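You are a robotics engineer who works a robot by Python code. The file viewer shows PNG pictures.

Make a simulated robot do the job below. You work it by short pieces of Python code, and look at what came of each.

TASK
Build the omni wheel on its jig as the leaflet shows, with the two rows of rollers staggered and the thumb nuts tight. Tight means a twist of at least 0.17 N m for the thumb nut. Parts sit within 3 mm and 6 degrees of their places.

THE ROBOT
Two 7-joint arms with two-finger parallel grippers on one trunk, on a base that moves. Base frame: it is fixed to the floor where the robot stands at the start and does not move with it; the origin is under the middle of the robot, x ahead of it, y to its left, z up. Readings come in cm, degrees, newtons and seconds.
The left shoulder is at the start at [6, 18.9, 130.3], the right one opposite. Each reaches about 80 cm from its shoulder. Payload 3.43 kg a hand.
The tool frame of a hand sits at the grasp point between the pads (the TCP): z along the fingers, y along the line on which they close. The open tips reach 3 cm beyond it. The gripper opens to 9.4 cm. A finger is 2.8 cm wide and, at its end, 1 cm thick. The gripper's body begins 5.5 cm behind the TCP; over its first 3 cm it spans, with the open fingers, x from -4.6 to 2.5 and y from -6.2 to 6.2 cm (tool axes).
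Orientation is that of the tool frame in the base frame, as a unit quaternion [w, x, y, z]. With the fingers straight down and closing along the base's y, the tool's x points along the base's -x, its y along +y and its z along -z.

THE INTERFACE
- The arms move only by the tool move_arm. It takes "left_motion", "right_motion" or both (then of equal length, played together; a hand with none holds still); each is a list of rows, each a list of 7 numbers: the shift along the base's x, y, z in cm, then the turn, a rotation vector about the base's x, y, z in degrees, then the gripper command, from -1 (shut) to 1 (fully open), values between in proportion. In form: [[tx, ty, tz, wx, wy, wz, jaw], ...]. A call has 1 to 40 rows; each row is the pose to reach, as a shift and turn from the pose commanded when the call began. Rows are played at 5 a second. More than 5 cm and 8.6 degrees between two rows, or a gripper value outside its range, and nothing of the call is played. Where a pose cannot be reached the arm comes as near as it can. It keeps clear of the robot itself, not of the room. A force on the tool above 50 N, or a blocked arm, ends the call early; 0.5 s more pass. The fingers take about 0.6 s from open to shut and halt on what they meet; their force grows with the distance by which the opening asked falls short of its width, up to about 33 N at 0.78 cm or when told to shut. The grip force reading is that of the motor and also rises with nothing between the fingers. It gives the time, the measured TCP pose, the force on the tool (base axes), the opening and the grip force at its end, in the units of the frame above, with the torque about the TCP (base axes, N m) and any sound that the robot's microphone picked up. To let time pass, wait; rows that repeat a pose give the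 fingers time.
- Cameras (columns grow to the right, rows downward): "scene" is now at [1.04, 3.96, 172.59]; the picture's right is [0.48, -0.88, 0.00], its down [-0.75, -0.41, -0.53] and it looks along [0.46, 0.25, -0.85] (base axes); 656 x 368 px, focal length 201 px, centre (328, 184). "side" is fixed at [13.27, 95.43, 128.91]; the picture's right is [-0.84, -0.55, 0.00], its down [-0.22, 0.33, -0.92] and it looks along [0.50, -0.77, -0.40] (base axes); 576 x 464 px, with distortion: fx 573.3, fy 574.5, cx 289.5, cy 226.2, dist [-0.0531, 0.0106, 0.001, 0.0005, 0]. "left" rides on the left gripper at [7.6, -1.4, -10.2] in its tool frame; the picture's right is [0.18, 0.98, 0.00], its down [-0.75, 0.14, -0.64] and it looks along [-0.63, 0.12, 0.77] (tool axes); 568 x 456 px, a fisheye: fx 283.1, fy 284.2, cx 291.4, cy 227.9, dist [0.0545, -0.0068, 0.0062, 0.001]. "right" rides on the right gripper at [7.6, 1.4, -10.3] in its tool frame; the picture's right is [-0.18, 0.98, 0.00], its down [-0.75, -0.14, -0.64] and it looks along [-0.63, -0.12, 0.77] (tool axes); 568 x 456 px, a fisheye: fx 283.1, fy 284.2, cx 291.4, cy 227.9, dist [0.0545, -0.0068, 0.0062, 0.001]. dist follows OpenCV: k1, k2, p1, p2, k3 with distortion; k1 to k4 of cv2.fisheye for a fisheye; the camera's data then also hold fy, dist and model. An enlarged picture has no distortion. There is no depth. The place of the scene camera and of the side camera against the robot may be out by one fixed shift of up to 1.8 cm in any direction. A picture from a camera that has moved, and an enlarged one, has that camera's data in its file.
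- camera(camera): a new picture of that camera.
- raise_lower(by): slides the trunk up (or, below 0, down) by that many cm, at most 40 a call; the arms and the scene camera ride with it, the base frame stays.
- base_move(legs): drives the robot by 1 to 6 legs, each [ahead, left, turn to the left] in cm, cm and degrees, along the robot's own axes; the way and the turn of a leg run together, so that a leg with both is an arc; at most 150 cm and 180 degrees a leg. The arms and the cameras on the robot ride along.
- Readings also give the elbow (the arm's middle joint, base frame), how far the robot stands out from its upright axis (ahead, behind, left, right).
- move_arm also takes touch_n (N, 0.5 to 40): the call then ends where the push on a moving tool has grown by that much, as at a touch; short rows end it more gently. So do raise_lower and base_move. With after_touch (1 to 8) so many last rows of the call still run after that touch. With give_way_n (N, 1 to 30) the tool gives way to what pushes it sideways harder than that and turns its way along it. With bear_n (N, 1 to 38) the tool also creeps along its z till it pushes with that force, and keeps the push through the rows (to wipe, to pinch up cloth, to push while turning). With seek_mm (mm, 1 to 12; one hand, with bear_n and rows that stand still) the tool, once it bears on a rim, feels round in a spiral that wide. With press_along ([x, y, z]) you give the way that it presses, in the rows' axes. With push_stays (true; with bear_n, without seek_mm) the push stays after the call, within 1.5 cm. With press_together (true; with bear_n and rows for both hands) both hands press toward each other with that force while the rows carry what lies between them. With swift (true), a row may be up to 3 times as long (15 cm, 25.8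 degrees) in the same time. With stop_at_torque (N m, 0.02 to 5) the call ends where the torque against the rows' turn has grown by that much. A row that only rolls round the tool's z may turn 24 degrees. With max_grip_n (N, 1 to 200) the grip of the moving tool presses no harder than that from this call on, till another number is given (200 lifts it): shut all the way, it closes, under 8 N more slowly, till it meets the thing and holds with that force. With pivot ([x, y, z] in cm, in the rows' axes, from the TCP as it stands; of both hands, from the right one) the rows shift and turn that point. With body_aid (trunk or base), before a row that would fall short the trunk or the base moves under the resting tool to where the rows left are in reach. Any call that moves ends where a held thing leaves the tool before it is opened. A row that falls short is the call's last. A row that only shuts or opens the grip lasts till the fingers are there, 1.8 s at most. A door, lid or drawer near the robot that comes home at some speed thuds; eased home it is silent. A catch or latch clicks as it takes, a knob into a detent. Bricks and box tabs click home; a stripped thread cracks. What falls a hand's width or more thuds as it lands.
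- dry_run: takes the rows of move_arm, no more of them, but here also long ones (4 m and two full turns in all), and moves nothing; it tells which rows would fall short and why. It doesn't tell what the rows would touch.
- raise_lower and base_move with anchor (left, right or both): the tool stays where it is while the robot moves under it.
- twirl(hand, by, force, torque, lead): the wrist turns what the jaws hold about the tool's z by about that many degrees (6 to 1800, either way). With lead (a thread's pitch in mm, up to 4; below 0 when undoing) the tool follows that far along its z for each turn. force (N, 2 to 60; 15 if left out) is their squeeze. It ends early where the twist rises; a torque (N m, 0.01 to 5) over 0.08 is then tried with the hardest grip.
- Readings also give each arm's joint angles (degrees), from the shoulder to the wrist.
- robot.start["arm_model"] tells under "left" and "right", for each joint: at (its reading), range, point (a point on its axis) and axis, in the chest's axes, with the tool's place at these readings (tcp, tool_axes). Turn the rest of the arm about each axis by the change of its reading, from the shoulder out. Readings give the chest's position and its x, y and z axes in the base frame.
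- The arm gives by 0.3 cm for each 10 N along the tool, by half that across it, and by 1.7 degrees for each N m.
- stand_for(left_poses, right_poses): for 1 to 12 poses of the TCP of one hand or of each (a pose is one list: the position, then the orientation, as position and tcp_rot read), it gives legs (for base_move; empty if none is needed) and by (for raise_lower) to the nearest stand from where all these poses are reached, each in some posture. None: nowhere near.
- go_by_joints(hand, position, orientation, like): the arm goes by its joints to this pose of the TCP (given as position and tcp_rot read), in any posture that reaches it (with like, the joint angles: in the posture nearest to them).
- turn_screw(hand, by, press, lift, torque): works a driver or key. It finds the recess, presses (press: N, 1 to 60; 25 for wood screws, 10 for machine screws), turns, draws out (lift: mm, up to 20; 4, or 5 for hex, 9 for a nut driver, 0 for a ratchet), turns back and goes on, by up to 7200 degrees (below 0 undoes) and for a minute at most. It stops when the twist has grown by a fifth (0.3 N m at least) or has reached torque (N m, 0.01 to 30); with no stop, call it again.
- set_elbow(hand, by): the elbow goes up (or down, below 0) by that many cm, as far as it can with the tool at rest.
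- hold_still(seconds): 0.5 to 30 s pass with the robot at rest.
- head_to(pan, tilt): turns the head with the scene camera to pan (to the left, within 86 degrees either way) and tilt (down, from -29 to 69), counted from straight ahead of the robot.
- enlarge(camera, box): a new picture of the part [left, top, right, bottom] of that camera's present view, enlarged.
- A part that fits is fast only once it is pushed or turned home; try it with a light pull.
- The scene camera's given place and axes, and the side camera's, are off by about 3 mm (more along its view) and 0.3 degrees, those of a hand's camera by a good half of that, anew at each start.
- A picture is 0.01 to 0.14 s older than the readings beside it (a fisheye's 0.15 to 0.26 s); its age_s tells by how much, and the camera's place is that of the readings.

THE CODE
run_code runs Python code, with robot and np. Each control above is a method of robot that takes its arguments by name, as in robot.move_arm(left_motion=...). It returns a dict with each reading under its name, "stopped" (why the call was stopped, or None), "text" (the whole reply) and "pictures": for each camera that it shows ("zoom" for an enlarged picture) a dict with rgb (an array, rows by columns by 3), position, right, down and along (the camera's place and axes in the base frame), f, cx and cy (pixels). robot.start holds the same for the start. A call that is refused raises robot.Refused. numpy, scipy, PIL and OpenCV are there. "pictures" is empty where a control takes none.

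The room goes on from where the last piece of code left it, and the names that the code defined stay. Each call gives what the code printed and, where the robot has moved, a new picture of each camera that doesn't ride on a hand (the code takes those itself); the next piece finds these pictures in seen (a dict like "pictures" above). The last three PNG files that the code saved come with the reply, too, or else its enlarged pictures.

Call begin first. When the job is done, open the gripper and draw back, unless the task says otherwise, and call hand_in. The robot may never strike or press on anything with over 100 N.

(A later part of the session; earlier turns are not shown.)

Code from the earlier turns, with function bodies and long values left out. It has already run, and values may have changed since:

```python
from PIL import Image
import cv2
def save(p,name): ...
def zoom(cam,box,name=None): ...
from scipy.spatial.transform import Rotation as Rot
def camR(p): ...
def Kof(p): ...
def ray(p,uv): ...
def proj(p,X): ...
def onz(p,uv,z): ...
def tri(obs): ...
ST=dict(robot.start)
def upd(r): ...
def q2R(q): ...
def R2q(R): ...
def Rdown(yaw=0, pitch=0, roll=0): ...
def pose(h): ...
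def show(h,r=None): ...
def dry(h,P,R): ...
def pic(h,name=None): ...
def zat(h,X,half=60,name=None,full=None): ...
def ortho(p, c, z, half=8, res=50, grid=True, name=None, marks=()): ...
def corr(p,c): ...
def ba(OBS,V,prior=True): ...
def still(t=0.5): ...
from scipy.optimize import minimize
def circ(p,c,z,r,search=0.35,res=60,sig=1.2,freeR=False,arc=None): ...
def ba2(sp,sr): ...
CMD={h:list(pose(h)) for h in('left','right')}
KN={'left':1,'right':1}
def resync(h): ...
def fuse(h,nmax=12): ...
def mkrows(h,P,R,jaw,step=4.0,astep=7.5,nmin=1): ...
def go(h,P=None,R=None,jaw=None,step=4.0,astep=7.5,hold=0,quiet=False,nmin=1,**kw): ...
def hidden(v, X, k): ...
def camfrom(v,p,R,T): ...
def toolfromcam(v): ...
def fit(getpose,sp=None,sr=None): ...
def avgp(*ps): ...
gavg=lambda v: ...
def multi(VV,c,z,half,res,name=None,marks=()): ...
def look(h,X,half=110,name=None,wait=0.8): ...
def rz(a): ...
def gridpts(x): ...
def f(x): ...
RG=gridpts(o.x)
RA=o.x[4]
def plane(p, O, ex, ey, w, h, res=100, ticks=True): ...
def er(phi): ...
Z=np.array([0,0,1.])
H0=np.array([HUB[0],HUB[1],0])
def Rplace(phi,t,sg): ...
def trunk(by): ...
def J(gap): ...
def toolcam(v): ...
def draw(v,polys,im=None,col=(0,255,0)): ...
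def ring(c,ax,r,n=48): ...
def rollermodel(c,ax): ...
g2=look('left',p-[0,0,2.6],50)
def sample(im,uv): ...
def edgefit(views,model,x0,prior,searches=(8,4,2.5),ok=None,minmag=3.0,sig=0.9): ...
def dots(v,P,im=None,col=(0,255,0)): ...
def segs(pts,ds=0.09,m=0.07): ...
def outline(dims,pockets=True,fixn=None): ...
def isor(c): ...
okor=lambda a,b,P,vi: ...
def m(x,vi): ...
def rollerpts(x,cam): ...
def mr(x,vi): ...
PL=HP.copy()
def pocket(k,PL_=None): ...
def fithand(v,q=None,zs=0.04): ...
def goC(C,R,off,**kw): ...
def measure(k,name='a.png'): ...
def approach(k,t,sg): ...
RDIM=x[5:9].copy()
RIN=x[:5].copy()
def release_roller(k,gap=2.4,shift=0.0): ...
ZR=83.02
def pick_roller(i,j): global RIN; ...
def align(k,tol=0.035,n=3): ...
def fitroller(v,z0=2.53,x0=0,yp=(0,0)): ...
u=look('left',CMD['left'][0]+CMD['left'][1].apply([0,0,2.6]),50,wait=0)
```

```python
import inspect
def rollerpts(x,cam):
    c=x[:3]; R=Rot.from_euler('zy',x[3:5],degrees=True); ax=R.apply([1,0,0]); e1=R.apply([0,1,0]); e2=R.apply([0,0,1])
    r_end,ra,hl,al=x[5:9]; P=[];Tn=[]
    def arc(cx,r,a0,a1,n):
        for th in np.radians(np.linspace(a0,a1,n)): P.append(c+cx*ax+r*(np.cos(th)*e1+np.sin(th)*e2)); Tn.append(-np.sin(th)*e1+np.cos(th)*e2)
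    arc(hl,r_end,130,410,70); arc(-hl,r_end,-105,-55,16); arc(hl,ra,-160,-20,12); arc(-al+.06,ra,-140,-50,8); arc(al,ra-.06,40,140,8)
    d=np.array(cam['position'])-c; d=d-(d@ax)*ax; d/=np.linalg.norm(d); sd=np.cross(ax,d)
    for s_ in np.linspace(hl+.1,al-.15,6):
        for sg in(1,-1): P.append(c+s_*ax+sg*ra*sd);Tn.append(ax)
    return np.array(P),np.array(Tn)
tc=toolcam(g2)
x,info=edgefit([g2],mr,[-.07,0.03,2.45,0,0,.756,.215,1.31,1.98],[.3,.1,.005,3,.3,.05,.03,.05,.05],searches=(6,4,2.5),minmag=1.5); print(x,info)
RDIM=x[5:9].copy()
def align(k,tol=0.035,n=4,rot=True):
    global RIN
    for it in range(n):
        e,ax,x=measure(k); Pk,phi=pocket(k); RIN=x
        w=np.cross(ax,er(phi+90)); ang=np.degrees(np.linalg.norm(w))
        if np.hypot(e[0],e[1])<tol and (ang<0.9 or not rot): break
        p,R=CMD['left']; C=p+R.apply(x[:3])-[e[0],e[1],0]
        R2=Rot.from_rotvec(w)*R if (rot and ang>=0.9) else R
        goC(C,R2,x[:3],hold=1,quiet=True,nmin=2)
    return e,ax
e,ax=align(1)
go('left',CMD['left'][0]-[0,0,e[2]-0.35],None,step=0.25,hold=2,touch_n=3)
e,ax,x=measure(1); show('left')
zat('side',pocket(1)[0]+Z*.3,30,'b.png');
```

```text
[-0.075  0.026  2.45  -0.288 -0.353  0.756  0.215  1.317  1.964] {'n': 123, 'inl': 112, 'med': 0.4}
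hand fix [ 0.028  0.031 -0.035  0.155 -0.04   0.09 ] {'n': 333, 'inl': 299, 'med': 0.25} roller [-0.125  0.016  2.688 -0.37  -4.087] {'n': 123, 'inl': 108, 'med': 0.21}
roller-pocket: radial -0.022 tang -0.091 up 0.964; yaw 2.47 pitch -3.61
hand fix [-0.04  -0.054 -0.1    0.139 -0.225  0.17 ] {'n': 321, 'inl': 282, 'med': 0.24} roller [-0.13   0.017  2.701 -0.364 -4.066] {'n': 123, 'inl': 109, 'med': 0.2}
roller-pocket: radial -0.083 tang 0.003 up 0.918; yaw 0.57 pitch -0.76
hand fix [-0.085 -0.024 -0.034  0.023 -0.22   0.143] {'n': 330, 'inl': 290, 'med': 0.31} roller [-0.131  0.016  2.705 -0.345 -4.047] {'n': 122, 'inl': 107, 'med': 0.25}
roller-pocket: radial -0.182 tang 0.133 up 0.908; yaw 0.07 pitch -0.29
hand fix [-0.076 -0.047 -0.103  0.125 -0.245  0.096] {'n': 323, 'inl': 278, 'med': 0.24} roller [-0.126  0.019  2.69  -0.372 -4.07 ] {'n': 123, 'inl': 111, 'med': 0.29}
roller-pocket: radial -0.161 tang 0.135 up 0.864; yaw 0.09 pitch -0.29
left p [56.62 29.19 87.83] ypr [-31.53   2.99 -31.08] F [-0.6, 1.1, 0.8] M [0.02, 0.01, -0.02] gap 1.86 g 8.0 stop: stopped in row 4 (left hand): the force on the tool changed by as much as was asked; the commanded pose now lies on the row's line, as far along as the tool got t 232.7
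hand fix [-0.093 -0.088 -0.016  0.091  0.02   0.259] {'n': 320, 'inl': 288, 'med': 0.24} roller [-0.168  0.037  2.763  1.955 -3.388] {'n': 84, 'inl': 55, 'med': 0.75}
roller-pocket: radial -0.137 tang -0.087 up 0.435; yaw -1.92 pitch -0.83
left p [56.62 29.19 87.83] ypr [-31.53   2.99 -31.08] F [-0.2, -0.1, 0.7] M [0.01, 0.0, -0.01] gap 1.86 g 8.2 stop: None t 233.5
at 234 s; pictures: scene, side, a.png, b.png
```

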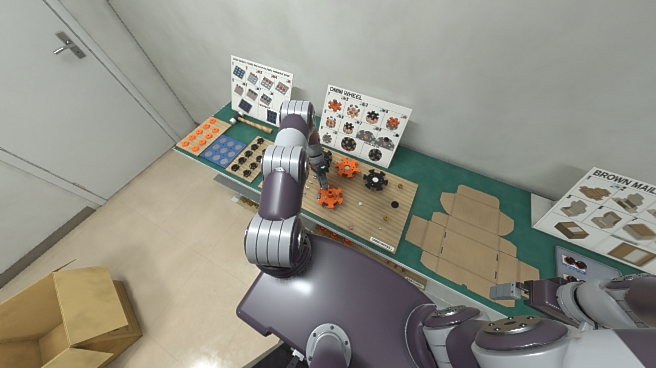

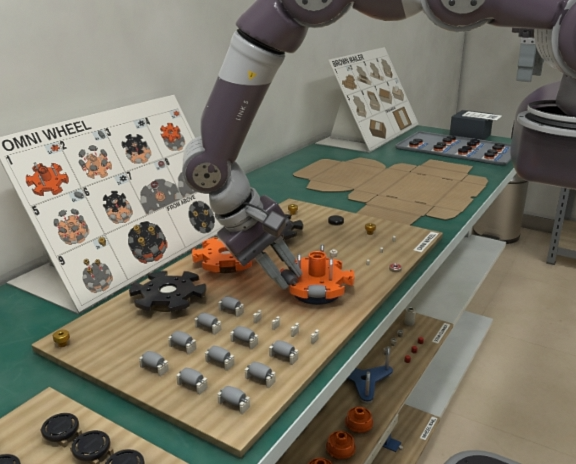

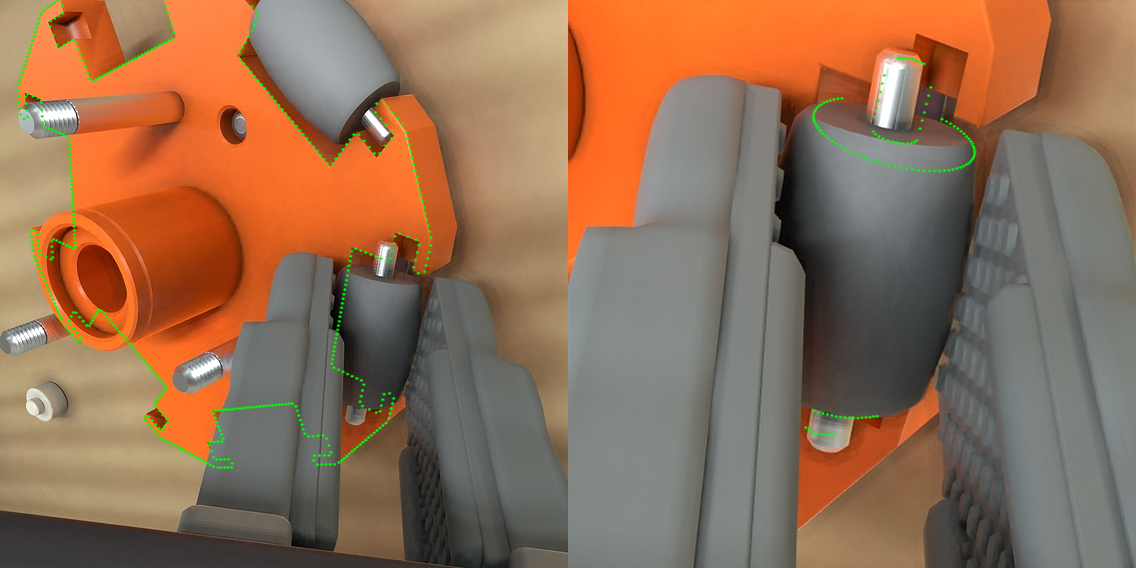

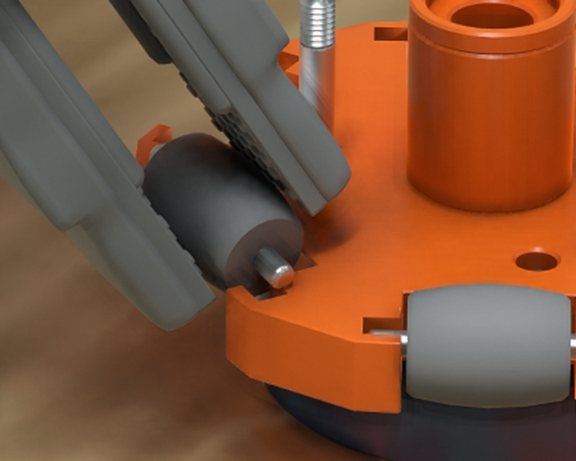

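```python
go('left',CMD['left'][0]+[0,0,1.0]+0.3*er(60.7),None,step=.5,hold=1)
print(ST['left_joint angles'],ST['chest position'])
def fitroller(v,z0=2.55,x0=-0.05,yp=(0,0),dps=(0,-4,4)):
    tc=toolcam(v)
    def mr(x,vi): return (tc,*rollerpts(np.r_[x,RDIM],tc))
    best=None
    for dp in dps:
        x,info=edgefit([v],mr,[x0,0.02,z0,yp[0],yp[1]+dp],[.3,.1,.12,3,4],searches=(14,8,4,2.5),minmag=1.5)
        if best is None or info['inl']>best[1]['inl']: best=(x,info)
    x,info=best
    if info['inl']<85 and len(dps)==3: return fitroller(v,z0,x0,yp,dps=(0,-4,4,-8,8,-12,12,-16,16))
    return x,info,dots(tc,mr(x,0)[1])
RIN=np.array([-.1,0,2.65,0,0])
e,ax,x=measure(1)
print(ST['text'])
```

```text
left p [56.49 29.32 88.74] ypr [-31.62   2.95 -30.73] F [0.4, 0.8, -1.2] M [-0.05, 0.02, -0.02] gap 1.86 g 8.1 stop: None t 235.3
[24.0, 71.8, 4.4, 77.4, 18.0, 55.1, -68.9] [14.33, 0.05, 123.7]
hand fix [-0.024 -0.015 -0.028  0.153 -0.08   0.282] {'n': 332, 'inl': 294, 'med': 0.26} roller [ -0.126   0.017   2.679   0.131 -14.271] {'n': 119, 'inl': 103, 'med': 0.14}
roller-pocket: radial 0.169 tang 0.015 up 1.432; yaw 5.11 pitch -9.36
time: 236.1
left_position: [56.48, 29.32, 88.73]
left_tcp_rot: [-0.096, 0.256, 0.929, -0.248]
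left_contact_force: [-0.1, 0.3, -0.1]
left_mean force: [0.09, 0.13, -0.2]
left_moment: [-0.01, 0.02, 0.0]
left_finger_gap: 1.86
left_grasp_force: 8.5
left_joint angles: [24.0, 71.8, 4.4, 77.4, 18.0, 55.1, -68.9]
left_elbow: [48.57, 31.48, 129.18]
right_position: [36.21, -34.89, 112.97]
right_tcp_rot: [0.0, 0.0, 1.0, 0.001]
right_contact_force: [-0.3, -0.5, 0.2]
right_mean force: [0.0, -0.02, -0.16]
right_moment: [-0.02, 0.01, -0.01]
right_finger_gap: 9.39
right_grasp_force: 0.1
right_joint angles: [45.9, -6.8, 19.1, 134.6, 0.5, 33.2, -46.3]
right_elbow: [23.77, -22.67, 154.14]
trunk travel left (down, up): [-81.0, 18.0]
robot x, y, heading: [14.51, 0.08, 0.0]
stands out: [54.5, 24.6, 43.7, 41.2]
chest position: [14.33, 0.05, 123.7]
chest axes: [[1.0, 0.0001, -0.0013], [-0.0001, 1.0, -0.0003], [0.0013, 0.0003, 1.0]]
head pan, tilt: [28.7, 58.1]
at 236 s; pictures: scene, side, a.png
```

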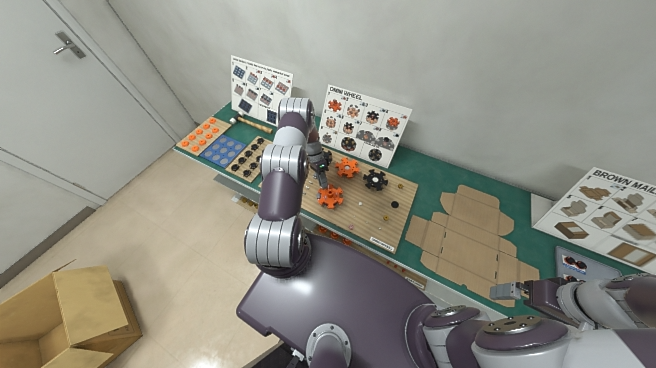

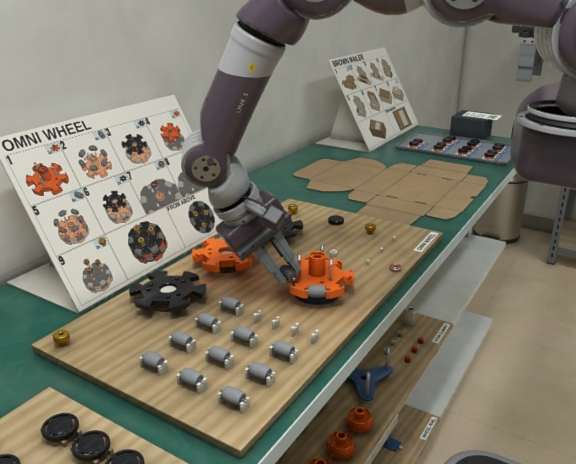

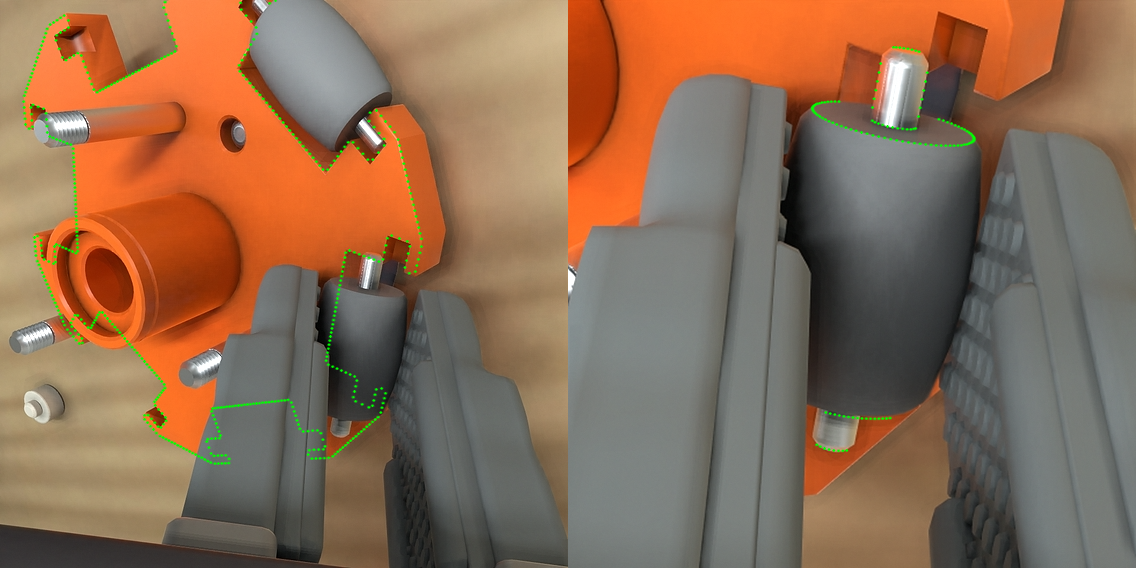

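```python
AM=robot.start['arm_model']['left']
AX=np.array(AM['axis']);AX/=np.linalg.norm(AX,axis=1,keepdims=True);PN=np.array(AM['point']);Q0=np.array(AM['at']);RNG=np.array(AM['range'])
def fk(q):
    R=np.eye(3);t=np.zeros(3)
    for a,p,d in zip(AX,PN,np.radians(np.array(q)-Q0)):
        K=np.array([[0,-a[2],a[1]],[a[2],0,-a[0]],[-a[1],a[0],0]]); Ri=np.eye(3)+np.sin(d)*K+(1-np.cos(d))*K@K
        t=R@(p-Ri@p)+t; R=R@Ri
    return R@np.array(AM['tcp'])+t,R@np.array(AM['tool_axes']).T
print(fk(ST['left_joint angles'])[0]+ST['chest position'],ST['left_position'])
def bestik(P,R,chest,q0):
    Rm=R.as_matrix()
    def con(x):
        p,Rr=fk(x[:7]); return np.r_[p+chest-P,Rot.from_matrix(Rr@Rm.T).as_rotvec()*20]
    o=minimize(lambda x:-x[7],np.r_[q0,0],method='SLSQP',constraints=[dict(type='eq',fun=con),dict(type='ineq',fun=lambda x:np.r_[x[:7]-RNG[:,0]-x[7],RNG[:,1]-x[:7]-x[7]])],options=dict(maxiter=60))
    return o.x[7] if abs(con(o.x)).max()<0.02 else -99,o.x[:7]
for t,phi,sg in [(20,.7,1),(30,30.7,1),(20,30.7,1),(30,60.7,1),(30,150.7,1),(30,180.7,1),(22,210.7,-1),(22,240.7,-1),(30,270.7,-1),(30,300.7,-1),(20,330.7,-1)]:
    R=Rplace(phi,t,sg); P=H0+5.22*er(phi)+(85+2*(round(phi/30)%2))*Z-R.apply([0,0,2.55]); yaw=(phi-90*sg+180)%360-180
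    print(t,round(phi),[(cz,round(bestik(P,R,np.array([14.3,0,cz]),[10,40,10,100,0,20,yaw])[0])) for cz in(118.7,123.7,128.7,133.7,138.7)])
```

```text
[56.47  29.273 88.904] [56.48, 29.32, 88.73]
20 1 [(118.7, 7), (123.7, 9), (128.7, 11), (133.7, 10), (138.7, 7)]
30 31 [(118.7, -9), (123.7, -7), (128.7, -6), (133.7, -8), (138.7, -14)]
20 31 [(118.7, 7), (123.7, 10), (128.7, 12), (133.7, 13), (138.7, 11)]
30 61 [(118.7, 2), (123.7, 5), (128.7, 5), (133.7, 4), (138.7, 1)]
30 151 [(118.7, 25), (123.7, 23), (128.7, 21), (133.7, -268), (138.7, -328)]
30 181 [(118.7, 33), (123.7, 38), (128.7, 44), (133.7, 50), (138.7, 55)]
22 211 [(118.7, 34), (123.7, 39), (128.7, 44), (133.7, 49), (138.7, 56)]
22 241 [(118.7, 34), (123.7, 33), (128.7, 32), (133.7, 32), (138.7, 32)]
30 271 [(118.7, 22), (123.7, 24), (128.7, 25), (133.7, 25), (138.7, 25)]
30 301 [(118.7, 9), (123.7, 12), (128.7, 13), (133.7, 12), (138.7, 10)]
20 331 [(118.7, 10), (123.7, 14), (128.7, 16), (133.7, 16), (138.7, 15)]
at 236 s; pictures: none, as the robot has not moved
```

```python
RIN=x.copy()
go('left',CMD['left'][0]+[0,0,2]+1.5*er(60.7),None,step=1,quiet=True)
c=np.array([*RG[1,0],ZR])
Rin=Rot.from_euler('zy',RIN[3:5],degrees=True)
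R=Rdown(RA)*Rin.inv()
go('left',[58,34,95],Rdown(-15,0,-15),quiet=True)
goC(c+[0,0,8],R,RIN[:3],hold=1); still(.5); resync('left')
for hgt in (6,4,2.5,1.3):
    goC(c+[0,0,hgt],R,RIN[:3],hold=1,step=1,quiet=True); still(.5); fuse('left')
show('left'); print(ST['left_joint angles'])
u=look('left',c+[0,0,1],55)
x,info,im=fitroller(u,RIN[2],RIN[0],RIN[3:5]); print(x,info,u['P']+u['R'].apply(x[:3])-c)
posts=[[[*(c[:2]+rz(RA)@[sx*1.682+a,sy*.559+b]),83.0] for a,b in[(.18,.25),(.18,-.25),(-.18,-.25),(-.18,.25),(.18,.25)]] for sx in(1,-1) for sy in(1,-1)]
Image.fromarray(draw(u,posts,im,(255,0,0))).save('a.png')
zat('side',c+Z,30,'b.png');
```

```text
['left hand out of reach, approached as far as the arm can: row 1 (row 1: joint 6 at its end (1 is at the shoulder); short by 0.9 cm and 0.0 degrees)']
left p [55.17 35.57 93.87] ypr [ 1.06 14.14  0.13] F [0.3, -0.1, -0.1] M [-0.01, 0.02, 0.01] gap 1.86 g 8.4 stop: None t 239.3
left p [55.3  35.7  86.98] ypr [ 0.45 14.25 -0.06] F [-0.6, 0.1, -0.2] M [0.03, -0.03, 0.0] gap 1.86 g 8.1 stop: None t 245.4
[22.9, 65.9, 9.0, 84.9, -9.4, 33.8, -13.8]
[ -0.118   0.023   2.67    0.02  -14.36 ] {'n': 123, 'inl': 107, 'med': 0.13} [0.027 0.028 1.322]
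at 246 s; pictures: scene, side, a.png, b.png
```

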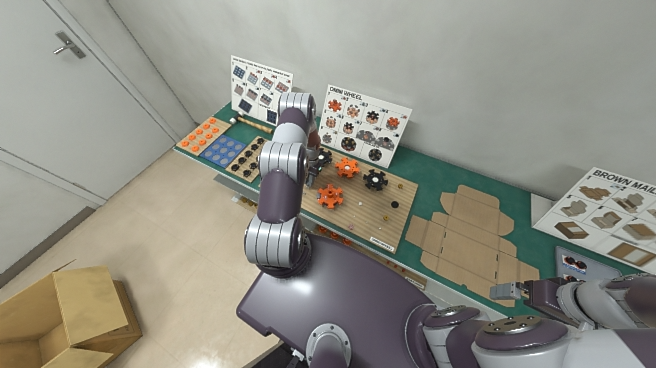

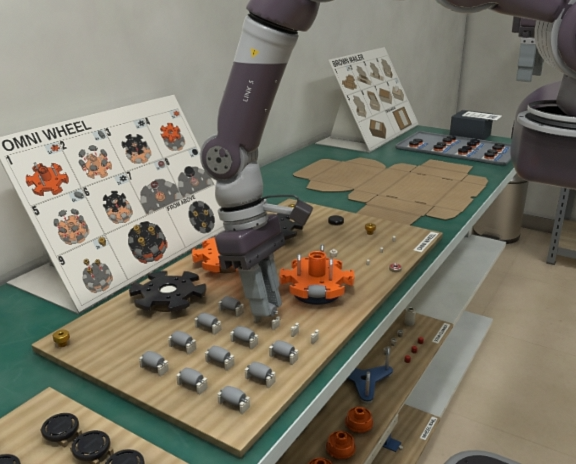

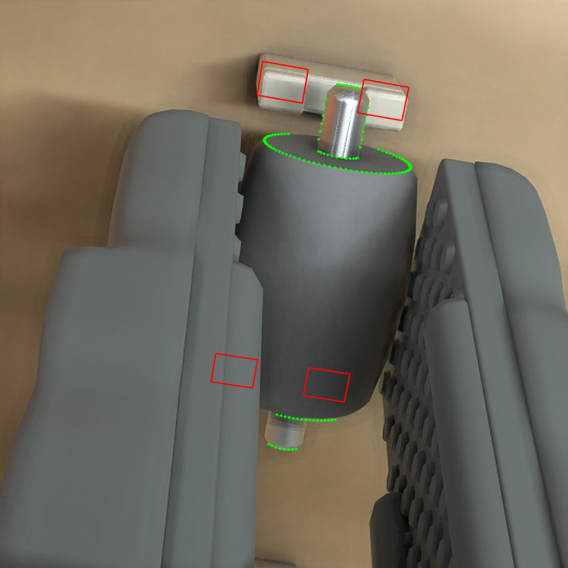

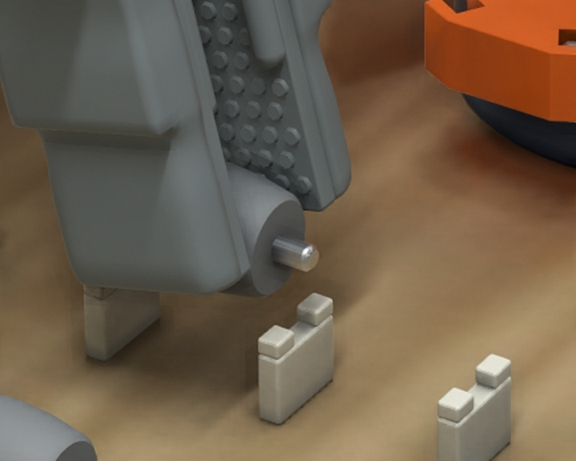

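```python
go('left',CMD['left'][0]+[0.05,-0.03,0],None,hold=1,quiet=True)
go('left',CMD['left'][0]-[0,0,1.36],None,step=.25,hold=2,touch_n=3)
a=zat('side',c+Z*.5,30)
go('left',None,None,jaw=J(2.8),hold=3)
go('left',CMD['left'][0]+[0,0,5],None,step=1,quiet=True)
b=zat('side',c+Z*.5,30)
go('left',c+[0,0,12],Rdown(RA),quiet=True)
go('left',c+[0,0,12],Rdown(RA+90),jaw=J(3.6),hold=1); still(.5); resync('left')
for hgt in (9,7,5):
    go('left',c+[0,0,hgt],Rdown(RA+90),hold=1,quiet=True); still(.5); fuse('left')
u=look('left',c,50)
Image.fromarray(draw(u,rollermodel(c,er(RA))+posts)).save('a.png')
Image.fromarray(np.hstack([a['rgb'],b['rgb']])).save('b.png'); print(ST['left_joint angles'])
```

```text
left p [55.17 35.71 85.6 ] ypr [ 0.45 14.25 -0.06] F [-0.4, 0.2, -0.5] M [-0.03, 0.0, 0.06] gap 1.86 g 8.2 stop: stopped in row 7 (left hand): the force on the tool changed by as much as was asked; the commanded pose now lies on the row's line, as far along as the tool got t 248.7
left p [55.17 35.68 85.62] ypr [ 0.45 14.25 -0.06] F [0.1, -0.1, 1.3] M [0.0, 0.01, 0.01] gap 2.77 g 0.0 stop: None t 249.8
left p [54.65 35.69 95.14] ypr [91.21 -0.16 -0.  ] F [0.0, 0.4, -0.3] M [0.0, 0.0, 0.0] gap 3.56 g 0.1 stop: None t 255.2
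[26.0, 55.3, 17.3, 95.3, -0.5, 12.0, 65.4]
at 261 s; pictures: scene, side, a.png, b.png
```

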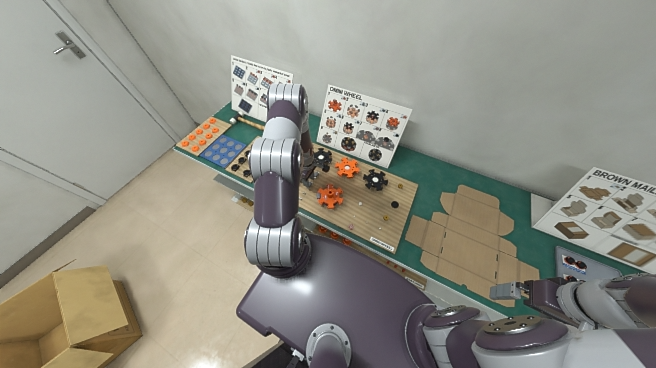

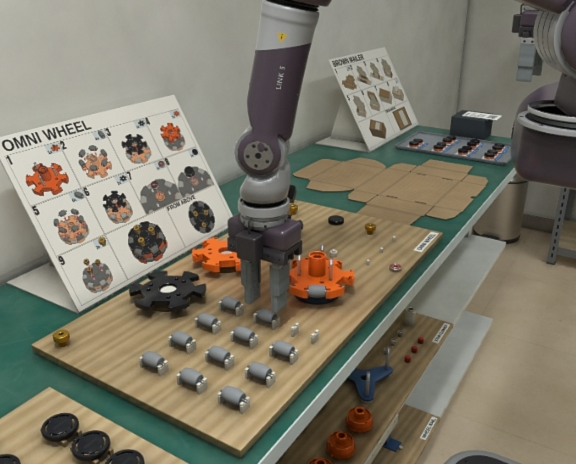

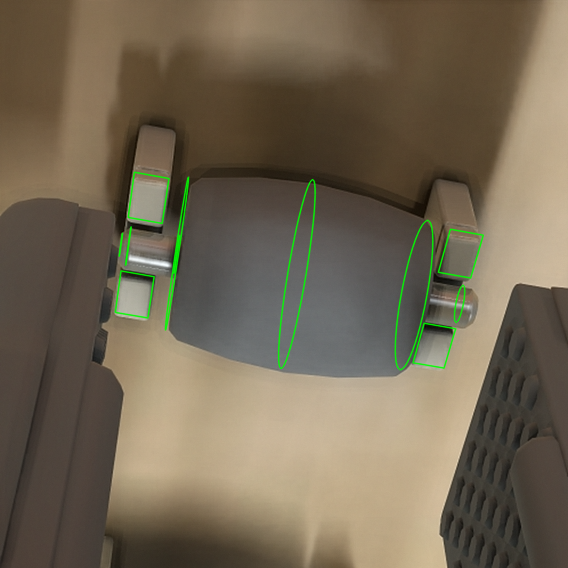

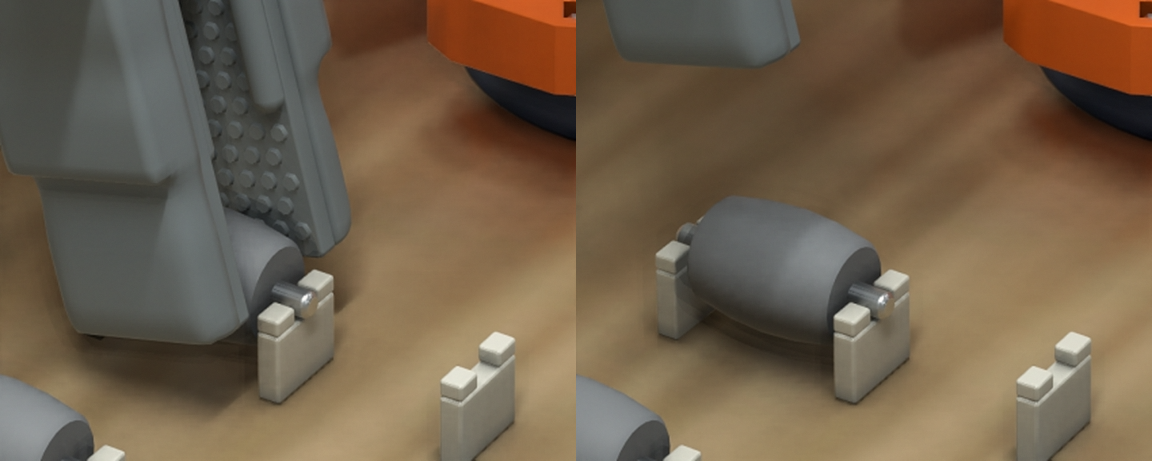

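```python
go('left',c+[0,0,3.8],None,jaw=J(3.2),hold=2); still(.5); fuse('left')
P0,R0_=CMD['left']
r=go('left',c+[0,0,2.9],None,step=.1,hold=1,touch_n=2.5); print(ST['text'].split('\n')[0:3])
a=zat('side',c+Z*.5,30); u=look('left',c,50,'a.png'); print(u['P']); show('left')
save(a,'b.png')
```

```text
left p [54.66 35.82 86.81] ypr [90.49 -0.    0.16] F [0.8, -0.2, -0.5] M [0.0, -0.02, 0.02] gap 3.3 g 0.1 stop: None t 261.9
left p [54.59 35.55 86.21] ypr [90.89  0.08  0.08] F [0.4, -0.4, -0.4] M [0.02, -0.02, 0.0] gap 3.57 g 2.1 stop: stopped in row 9 (left hand): the force on the tool changed by as much as was asked; the commanded pose now lies on the row's line, as far along as the tool got t 264.8
['time: 264.8', 'left_position: [54.59, 35.55, 86.21]', 'left_tcp_rot: [0.001, 0.713, -0.702, 0.0]']
[54.614 35.578 86.19 ]
left p [54.6  35.54 86.23] ypr [90.89  0.16  0.16] F [-0.6, -0.2, 0.0] M [0.01, 0.01, 0.01] gap 3.6 g 0.1 stop: None t 265.7
at 266 s; pictures: scene, side, a.png, b.png
```

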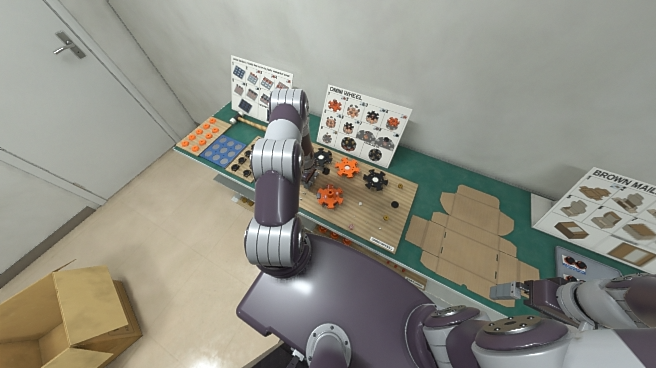

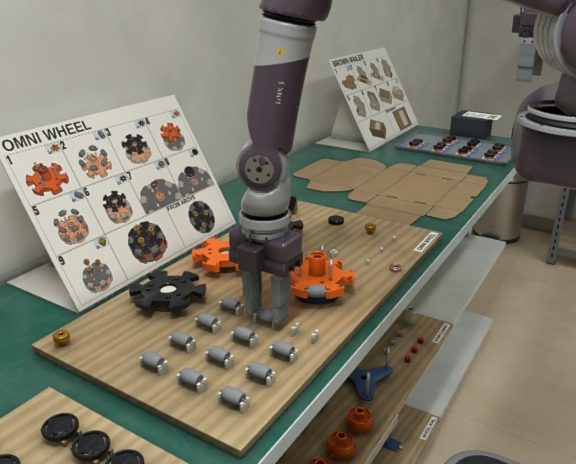

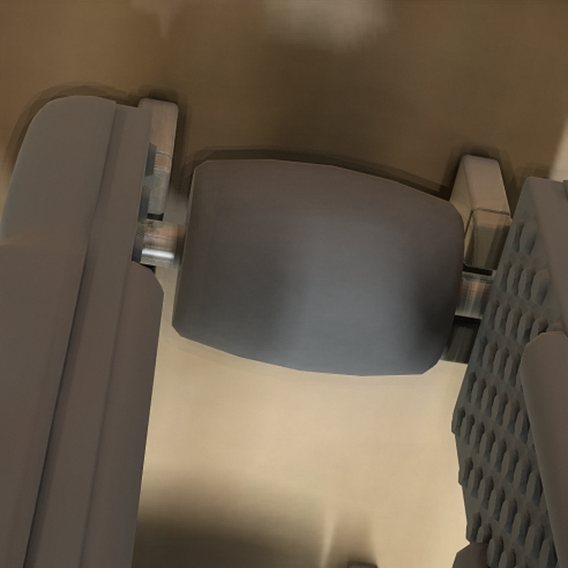

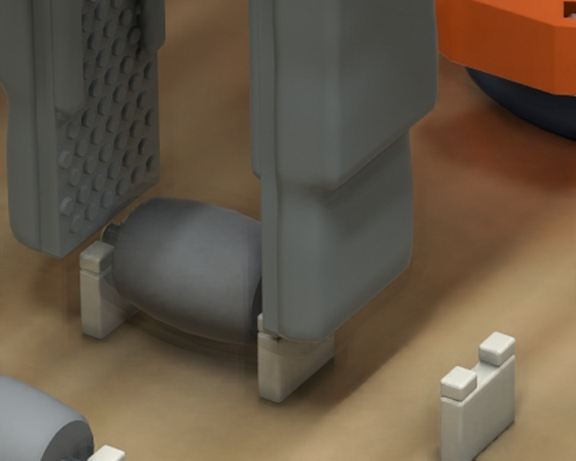

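```python
CMD['left']=[np.array([54.64,35.62,86.2]),R0_]; KN['left']=4
go('left',[c[0],c[1],86.27],None,hold=1,quiet=True)
go('left',None,None,jaw=-1,hold=3,max_grip_n=8); still(.5); show('left')
u1=look('left',c,50,wait=0)
go('left',[c[0],c[1],88],None,step=.5,hold=1)
go('left',[c[0],c[1],96],Rdown(120),hold=1)
u2=look('left',CMD['left'][0]-3.3*Z,50)
Image.fromarray(np.hstack([u1['rgb'],u2['rgb']])).save('a.png')
zat('side',CMD['left'][0]-3*Z,30,'b.png');
```

```text
left p [54.78 35.63 86.34] ypr [90.89  0.08  0.41] F [-0.9, -0.5, 0.4] M [0.01, -0.02, 0.02] gap 2.54 g 5.2 stop: None t 267.6
left p [54.78 35.64 86.34] ypr [90.89  0.08  0.41] F [0.0, 0.0, -0.8] M [-0.02, 0.01, -0.01] gap 2.54 g 5.8 stop: None t 268.1
left p [54.75 35.61 87.98] ypr [90.89  0.08  0.24] F [0.0, -0.1, 0.3] M [0.0, 0.01, 0.0] gap 2.54 g 6.0 stop: None t 269.2
left p [54.82 35.62 96.01] ypr [119.9   -0.1    0.06] F [0.6, 0.3, -0.2] M [0.02, -0.02, -0.03] gap 2.54 g 5.6 stop: None t 270.6
at 271 s; pictures: scene, side, a.png, b.png
```

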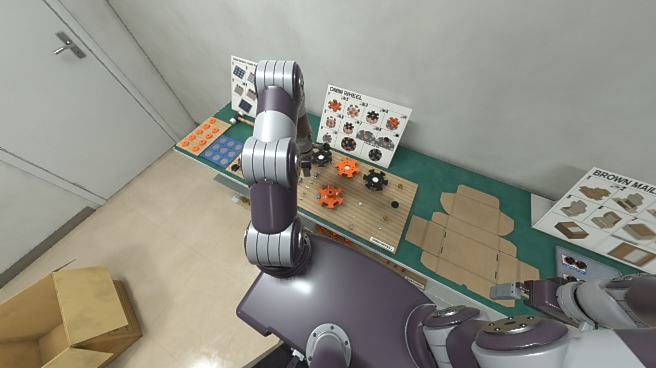

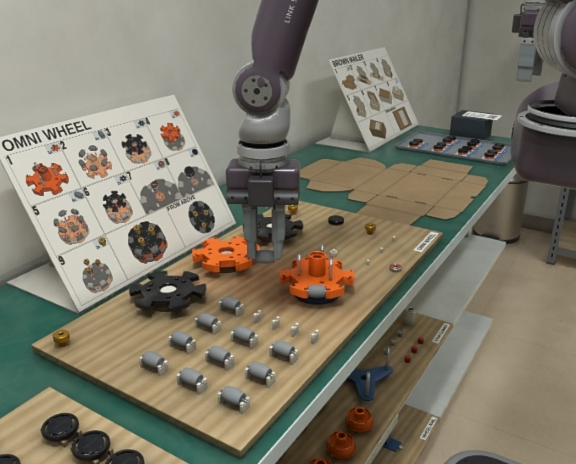

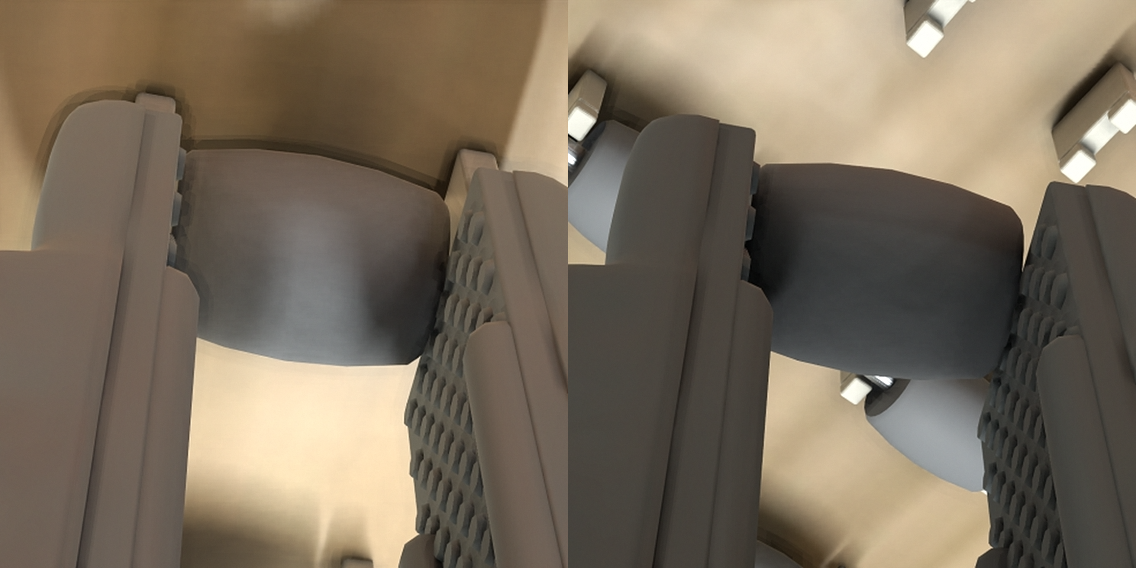

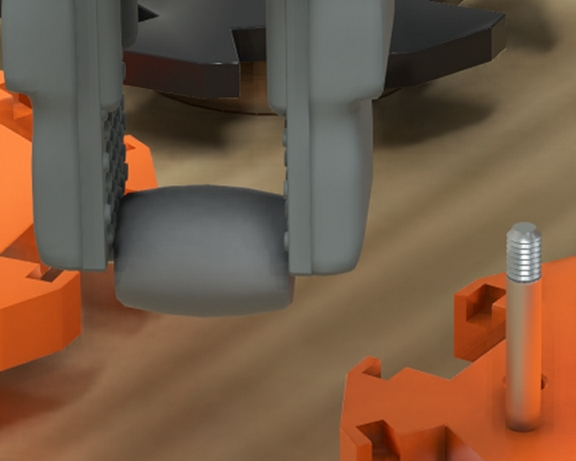

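```python
def barrelpts(x,cam,rm):
    c=x[:3]; R=Rot.from_euler('zx',x[3:5],degrees=True); ax=R.apply([0,1,0]); P=[];Tn=[]
    k=(rm-0.756)/1.317**2
    for s_ in np.linspace(-1.05,1.05,30):
        r=rm-k*s_*s_; o=c+s_*ax; d=np.array(cam['position'])-o; da=d@ax; d=d-da*ax; L=np.linalg.norm(d); d/=L; sd=np.cross(ax,d)
        cs=(r+(-2*k*s_)*da)/L
        for sg in(1,-1):
            n=cs*d+sg*np.sqrt(1-cs*cs)*sd; P.append(o+r*n); Tn.append(ax-2*k*s_*n)
    return np.array(P),np.array(Tn)
def fitbarrel(v,z0=3.27,x0=0,rm=None):
    tc=toolcam(v)
    def mb(x,vi): return (tc,*barrelpts(x,tc,x[5]))
    x,info=edgefit([v],mb,[x0,0.03,z0,0,0,0.98 if rm is None else rm],[.3,.03,.02,1,.3,.05 if rm is None else .005],searches=(16,8,4,2.5),minmag=1.5)
    return x,info,dots(tc,mb(x,0)[1])
x,info,im=fitbarrel(u2); print(x,info,fitbarrel(u1)[:2]); RM=x[5]; BIN=x[:5].copy()
def Rend(k,sg=None):
    phi=pocket(k)[1]; yaw=(phi+180)%360-180
    if sg is None: sg=1 if abs(yaw)<=125 else -1
    return Rdown(yaw if sg>0 else (yaw+360)%360-180)
def measure2(k,name='a.png'):
    Pk,phi=pocket(k)
    v=look('left',0.7*Pk+0.3*PL[:3],110)
    P,R,dx,info,im=fithand(v)
    u=look('left',CMD['left'][0]+CMD['left'][1].apply([0,0,3.3]),50,wait=0)
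    x,info2,im2=fitbarrel(u,BIN[2],BIN[0],RM)
    C=P+R.apply(x[:3]); ax=R.apply([0,1,0]); ax*=np.sign(ax@er(phi+90))
    e=C-Pk; print('hand fix',dx,info,'roller',x[:5],info2)
    print('roller-pocket: radial %.3f tang %.3f up %.3f; yaw %.2f pitch %.2f'%(e@er(phi),e@er(phi+90),e[2],np.degrees(-ax@er(phi)),np.degrees(ax[2])))
    if name: Image.fromarray(np.hstack([im,im2])).save(name)
    return e,ax,x
def approach2(k,sg=None):
    Pk,phi=pocket(k); R=Rend(k,sg)
    goC([Pk[0],Pk[1],92],R,BIN[:3],quiet=True,hold=1); still(.5); fuse('left')
    goC(Pk+0.3*er(phi)+2.5*Z,R,BIN[:3],step=2,quiet=True,hold=1); still(.5); fuse('left')
    goC(Pk+1.15*Z,R,BIN[:3],step=1,hold=1,touch_n=4,quiet=True)
def align2(k,tol=0.04,n=5):
    for it in range(n):
        e,ax,x=measure2(k)
        if np.hypot(e[0],e[1])<tol: return e,True
        go('left',CMD['left'][0]-[e[0],e[1],0],None,hold=1,quiet=True)
    return e,False
approach2(1); e,ok_=align2(1); print(ok_,ST['left_joint angles'])
zat('side',pocket(1)[0]+Z,35,'b.png');
```

```text
[-0.095  0.026  3.268 -0.226  0.009  1.003] {'n': 54, 'inl': 33, 'med': 0.61} (array([-0.099,  0.031,  3.267, -0.092,  0.   ,  1.005]), {'n': 50, 'inl': 31, 'med': 0.54})
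hand fix [-0.039 -0.001 -0.026  0.006 -0.024  0.162] {'n': 256, 'inl': 230, 'med': 0.27} roller [-0.095  0.049  3.265 -0.799  0.029] {'n': 49, 'inl': 32, 'med': 0.67}
roller-pocket: radial 0.046 tang 0.077 up 1.051; yaw 0.06 pitch -0.09
hand fix [-0.01   0.047 -0.058  0.041 -0.055  0.202] {'n': 246, 'inl': 218, 'med': 0.26} roller [-0.095  0.045  3.265 -0.551  0.018] {'n': 49, 'inl': 33, 'med': 0.63}
roller-pocket: radial -0.012 tang -0.035 up 1.025; yaw 0.10 pitch -0.08
True [14.2, 50.1, 20.8, 98.7, 0.3, 10.4, 46.1]
at 279 s; pictures: scene, side, a.png, b.png
```

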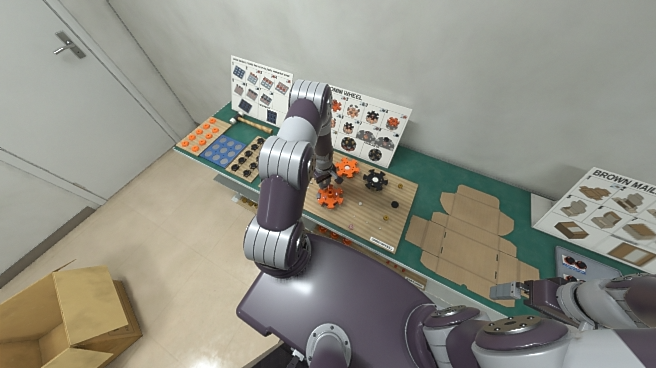

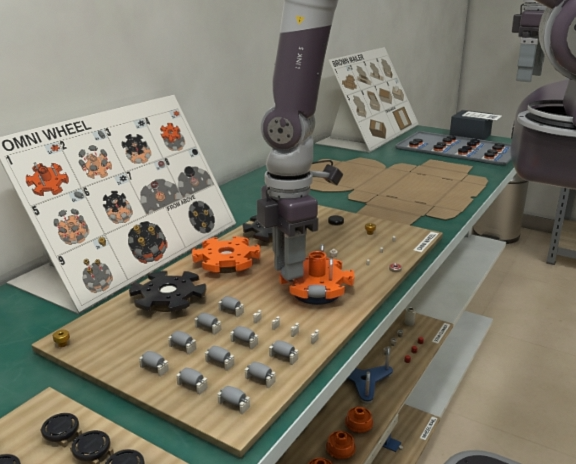

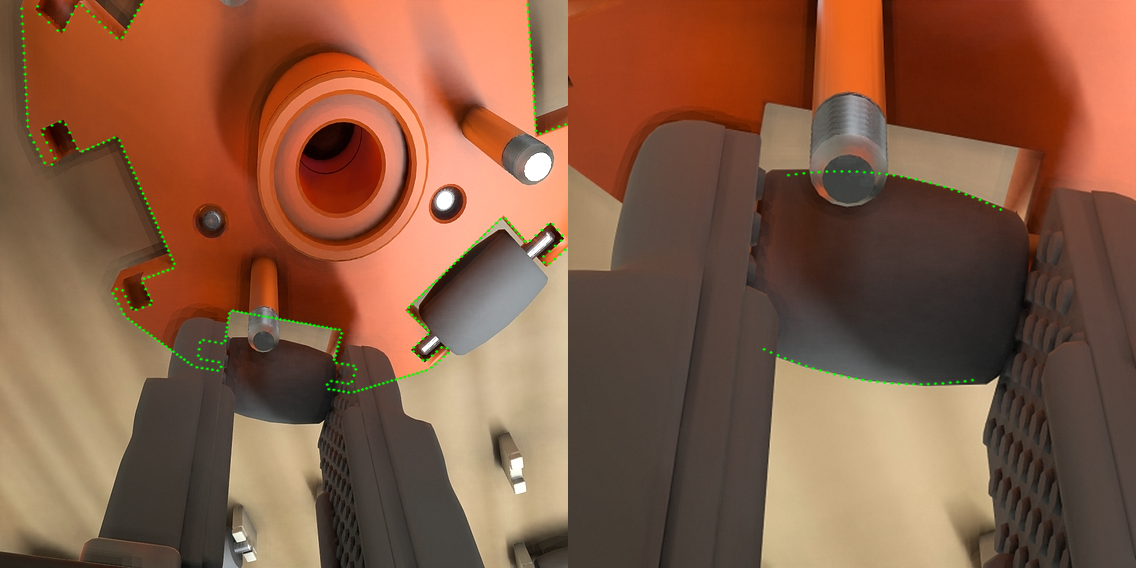

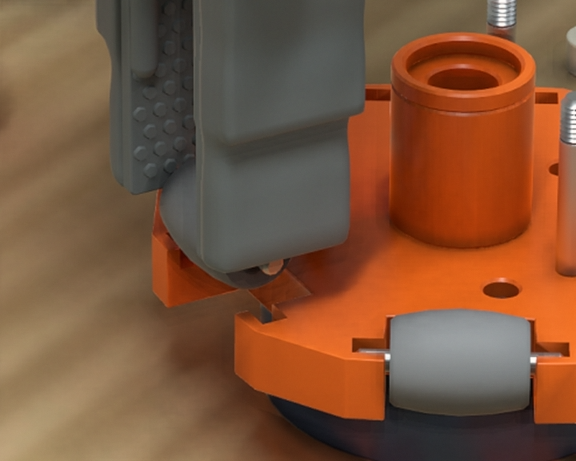

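```python
def fitbarrel(v,z0=3.27,x0=0,rm=None):
    tc=toolcam(v)
    def mb(x,vi): return (tc,*barrelpts(x,tc,x[5]))
    x,info=edgefit([v],mb,[x0,0.025,z0,0,0,0.98 if rm is None else rm],[.3,.005,.01,.5,.1,.05 if rm is None else .005],searches=(16,8,4,2.5),minmag=1.5)
    return x,info,dots(tc,mb(x,0)[1])
def lower2(k,e):
    go('left',CMD['left'][0]-[0,0,e[2]-0.4],None,step=0.25,hold=1,touch_n=3,quiet=True)
    if ST['stopped']: return measure2(k)[0]
    go('left',CMD['left'][0]-[0,0,0.72],None,step=0.12,hold=1,touch_n=3)
    return measure2(k)[0]
e=lower2(1,e); show('left')
zat('side',pocket(1)[0]+Z*.3,30,'b.png');
```

```text
left p [55.74 27.78 88.39] ypr [60.57  0.06 -0.1 ] F [-0.7, 0.2, -1.3] M [0.0, -0.02, 0.04] gap 2.54 g 5.8 stop: stopped in row 5 (left hand): the force on the tool changed by as much as was asked; the commanded pose now lies on the row's line, as far along as the tool got t 281.6
hand fix [-0.029  0.031 -0.066 -0.03  -0.059  0.296] {'n': 211, 'inl': 172, 'med': 0.35} roller [-0.084  0.025  3.265 -0.006 -0.   ] {'n': 51, 'inl': 31, 'med': 0.6}
roller-pocket: radial -0.091 tang -0.032 up 0.089; yaw 0.14 pitch -0.12
left p [55.74 27.77 88.4 ] ypr [60.57  0.06 -0.1 ] F [-0.4, 0.8, 0.2] M [-0.01, -0.01, 0.03] gap 2.54 g 5.8 stop: None t 282.4
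at 282 s; pictures: scene, side, a.png, b.png
```

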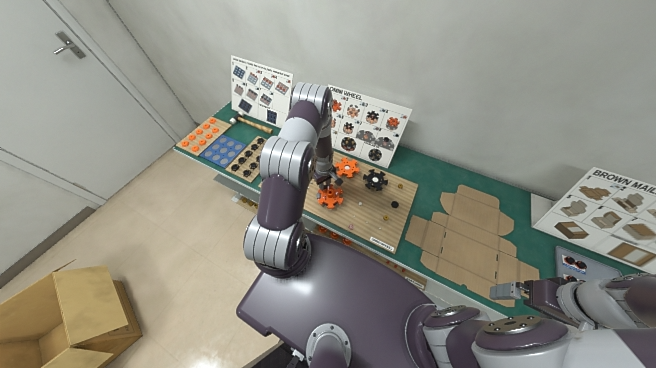

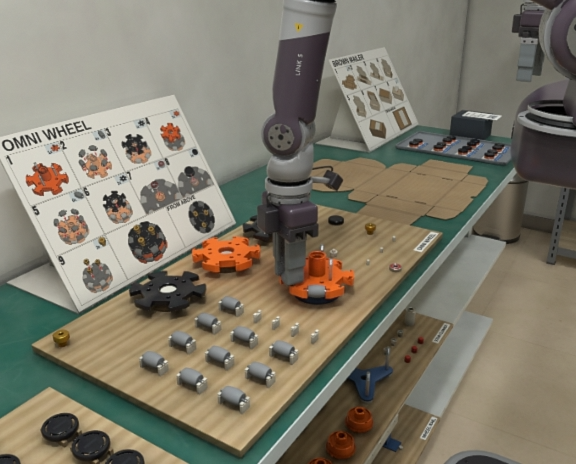

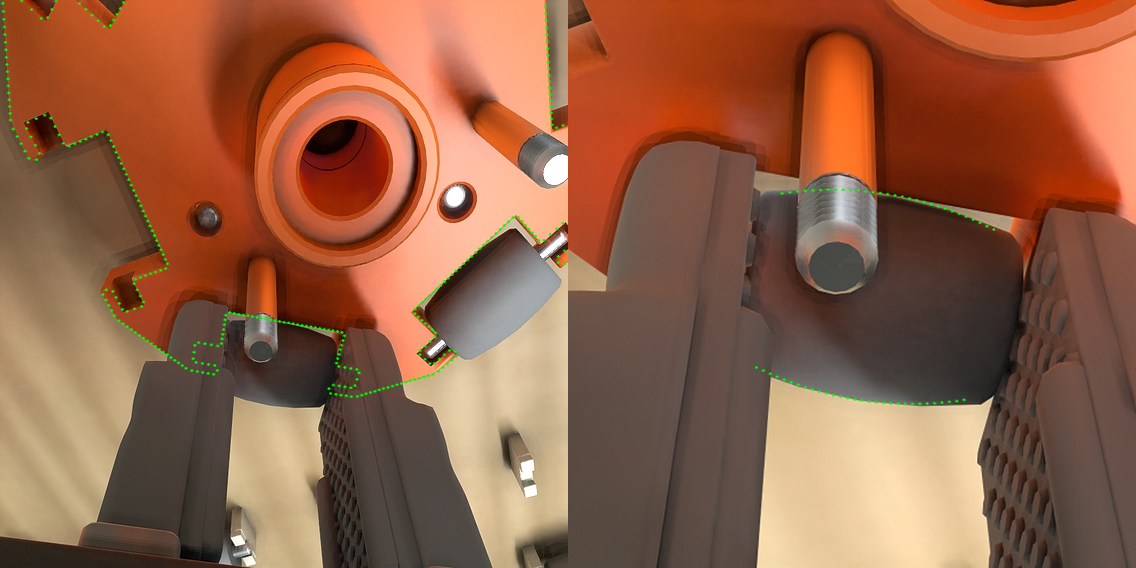

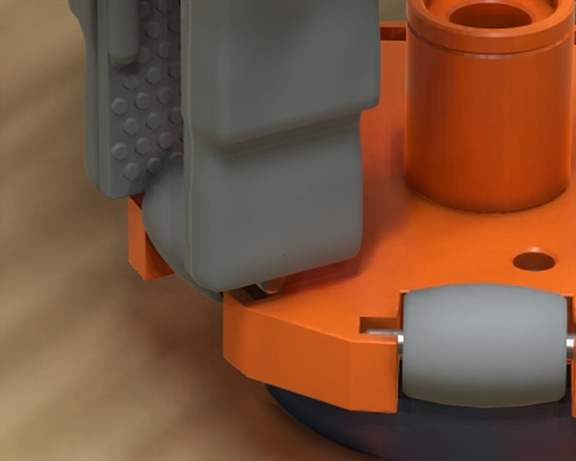

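```python
def seat2(k,e,n=4):
    for it in range(n):
        if e[2]<-0.12: return e,True
        go('left',CMD['left'][0]-[e[0]*1.1,e[1]*1.1,-0.03],None,hold=1,quiet=True)
        go('left',CMD['left'][0]-[0,0,e[2]+0.38],None,step=0.1,hold=1,touch_n=3,quiet=True)
        e=measure2(k)[0]
    return e,e[2]<-0.12
e,ok_=seat2(1,e); print(ok_); show('left')
zat('side',pocket(1)[0]+Z*.3,30,'b.png');
```

```text
hand fix [-0.024  0.017 -0.005 -0.053 -0.033  0.267] {'n': 204, 'inl': 170, 'med': 0.31} roller [-0.094  0.025  3.267  0.05  -0.001] {'n': 43, 'inl': 23, 'med': 0.91}
roller-pocket: radial 0.058 tang -0.034 up -0.356; yaw 0.12 pitch -0.12
True
left p [55.84 27.91 87.93] ypr [60.57  0.06 -0.1 ] F [-0.1, -0.4, -0.4] M [0.01, 0.02, -0.02] gap 2.54 g 5.4 stop: None t 285.1
at 285 s; pictures: scene, side, a.png, b.png
```

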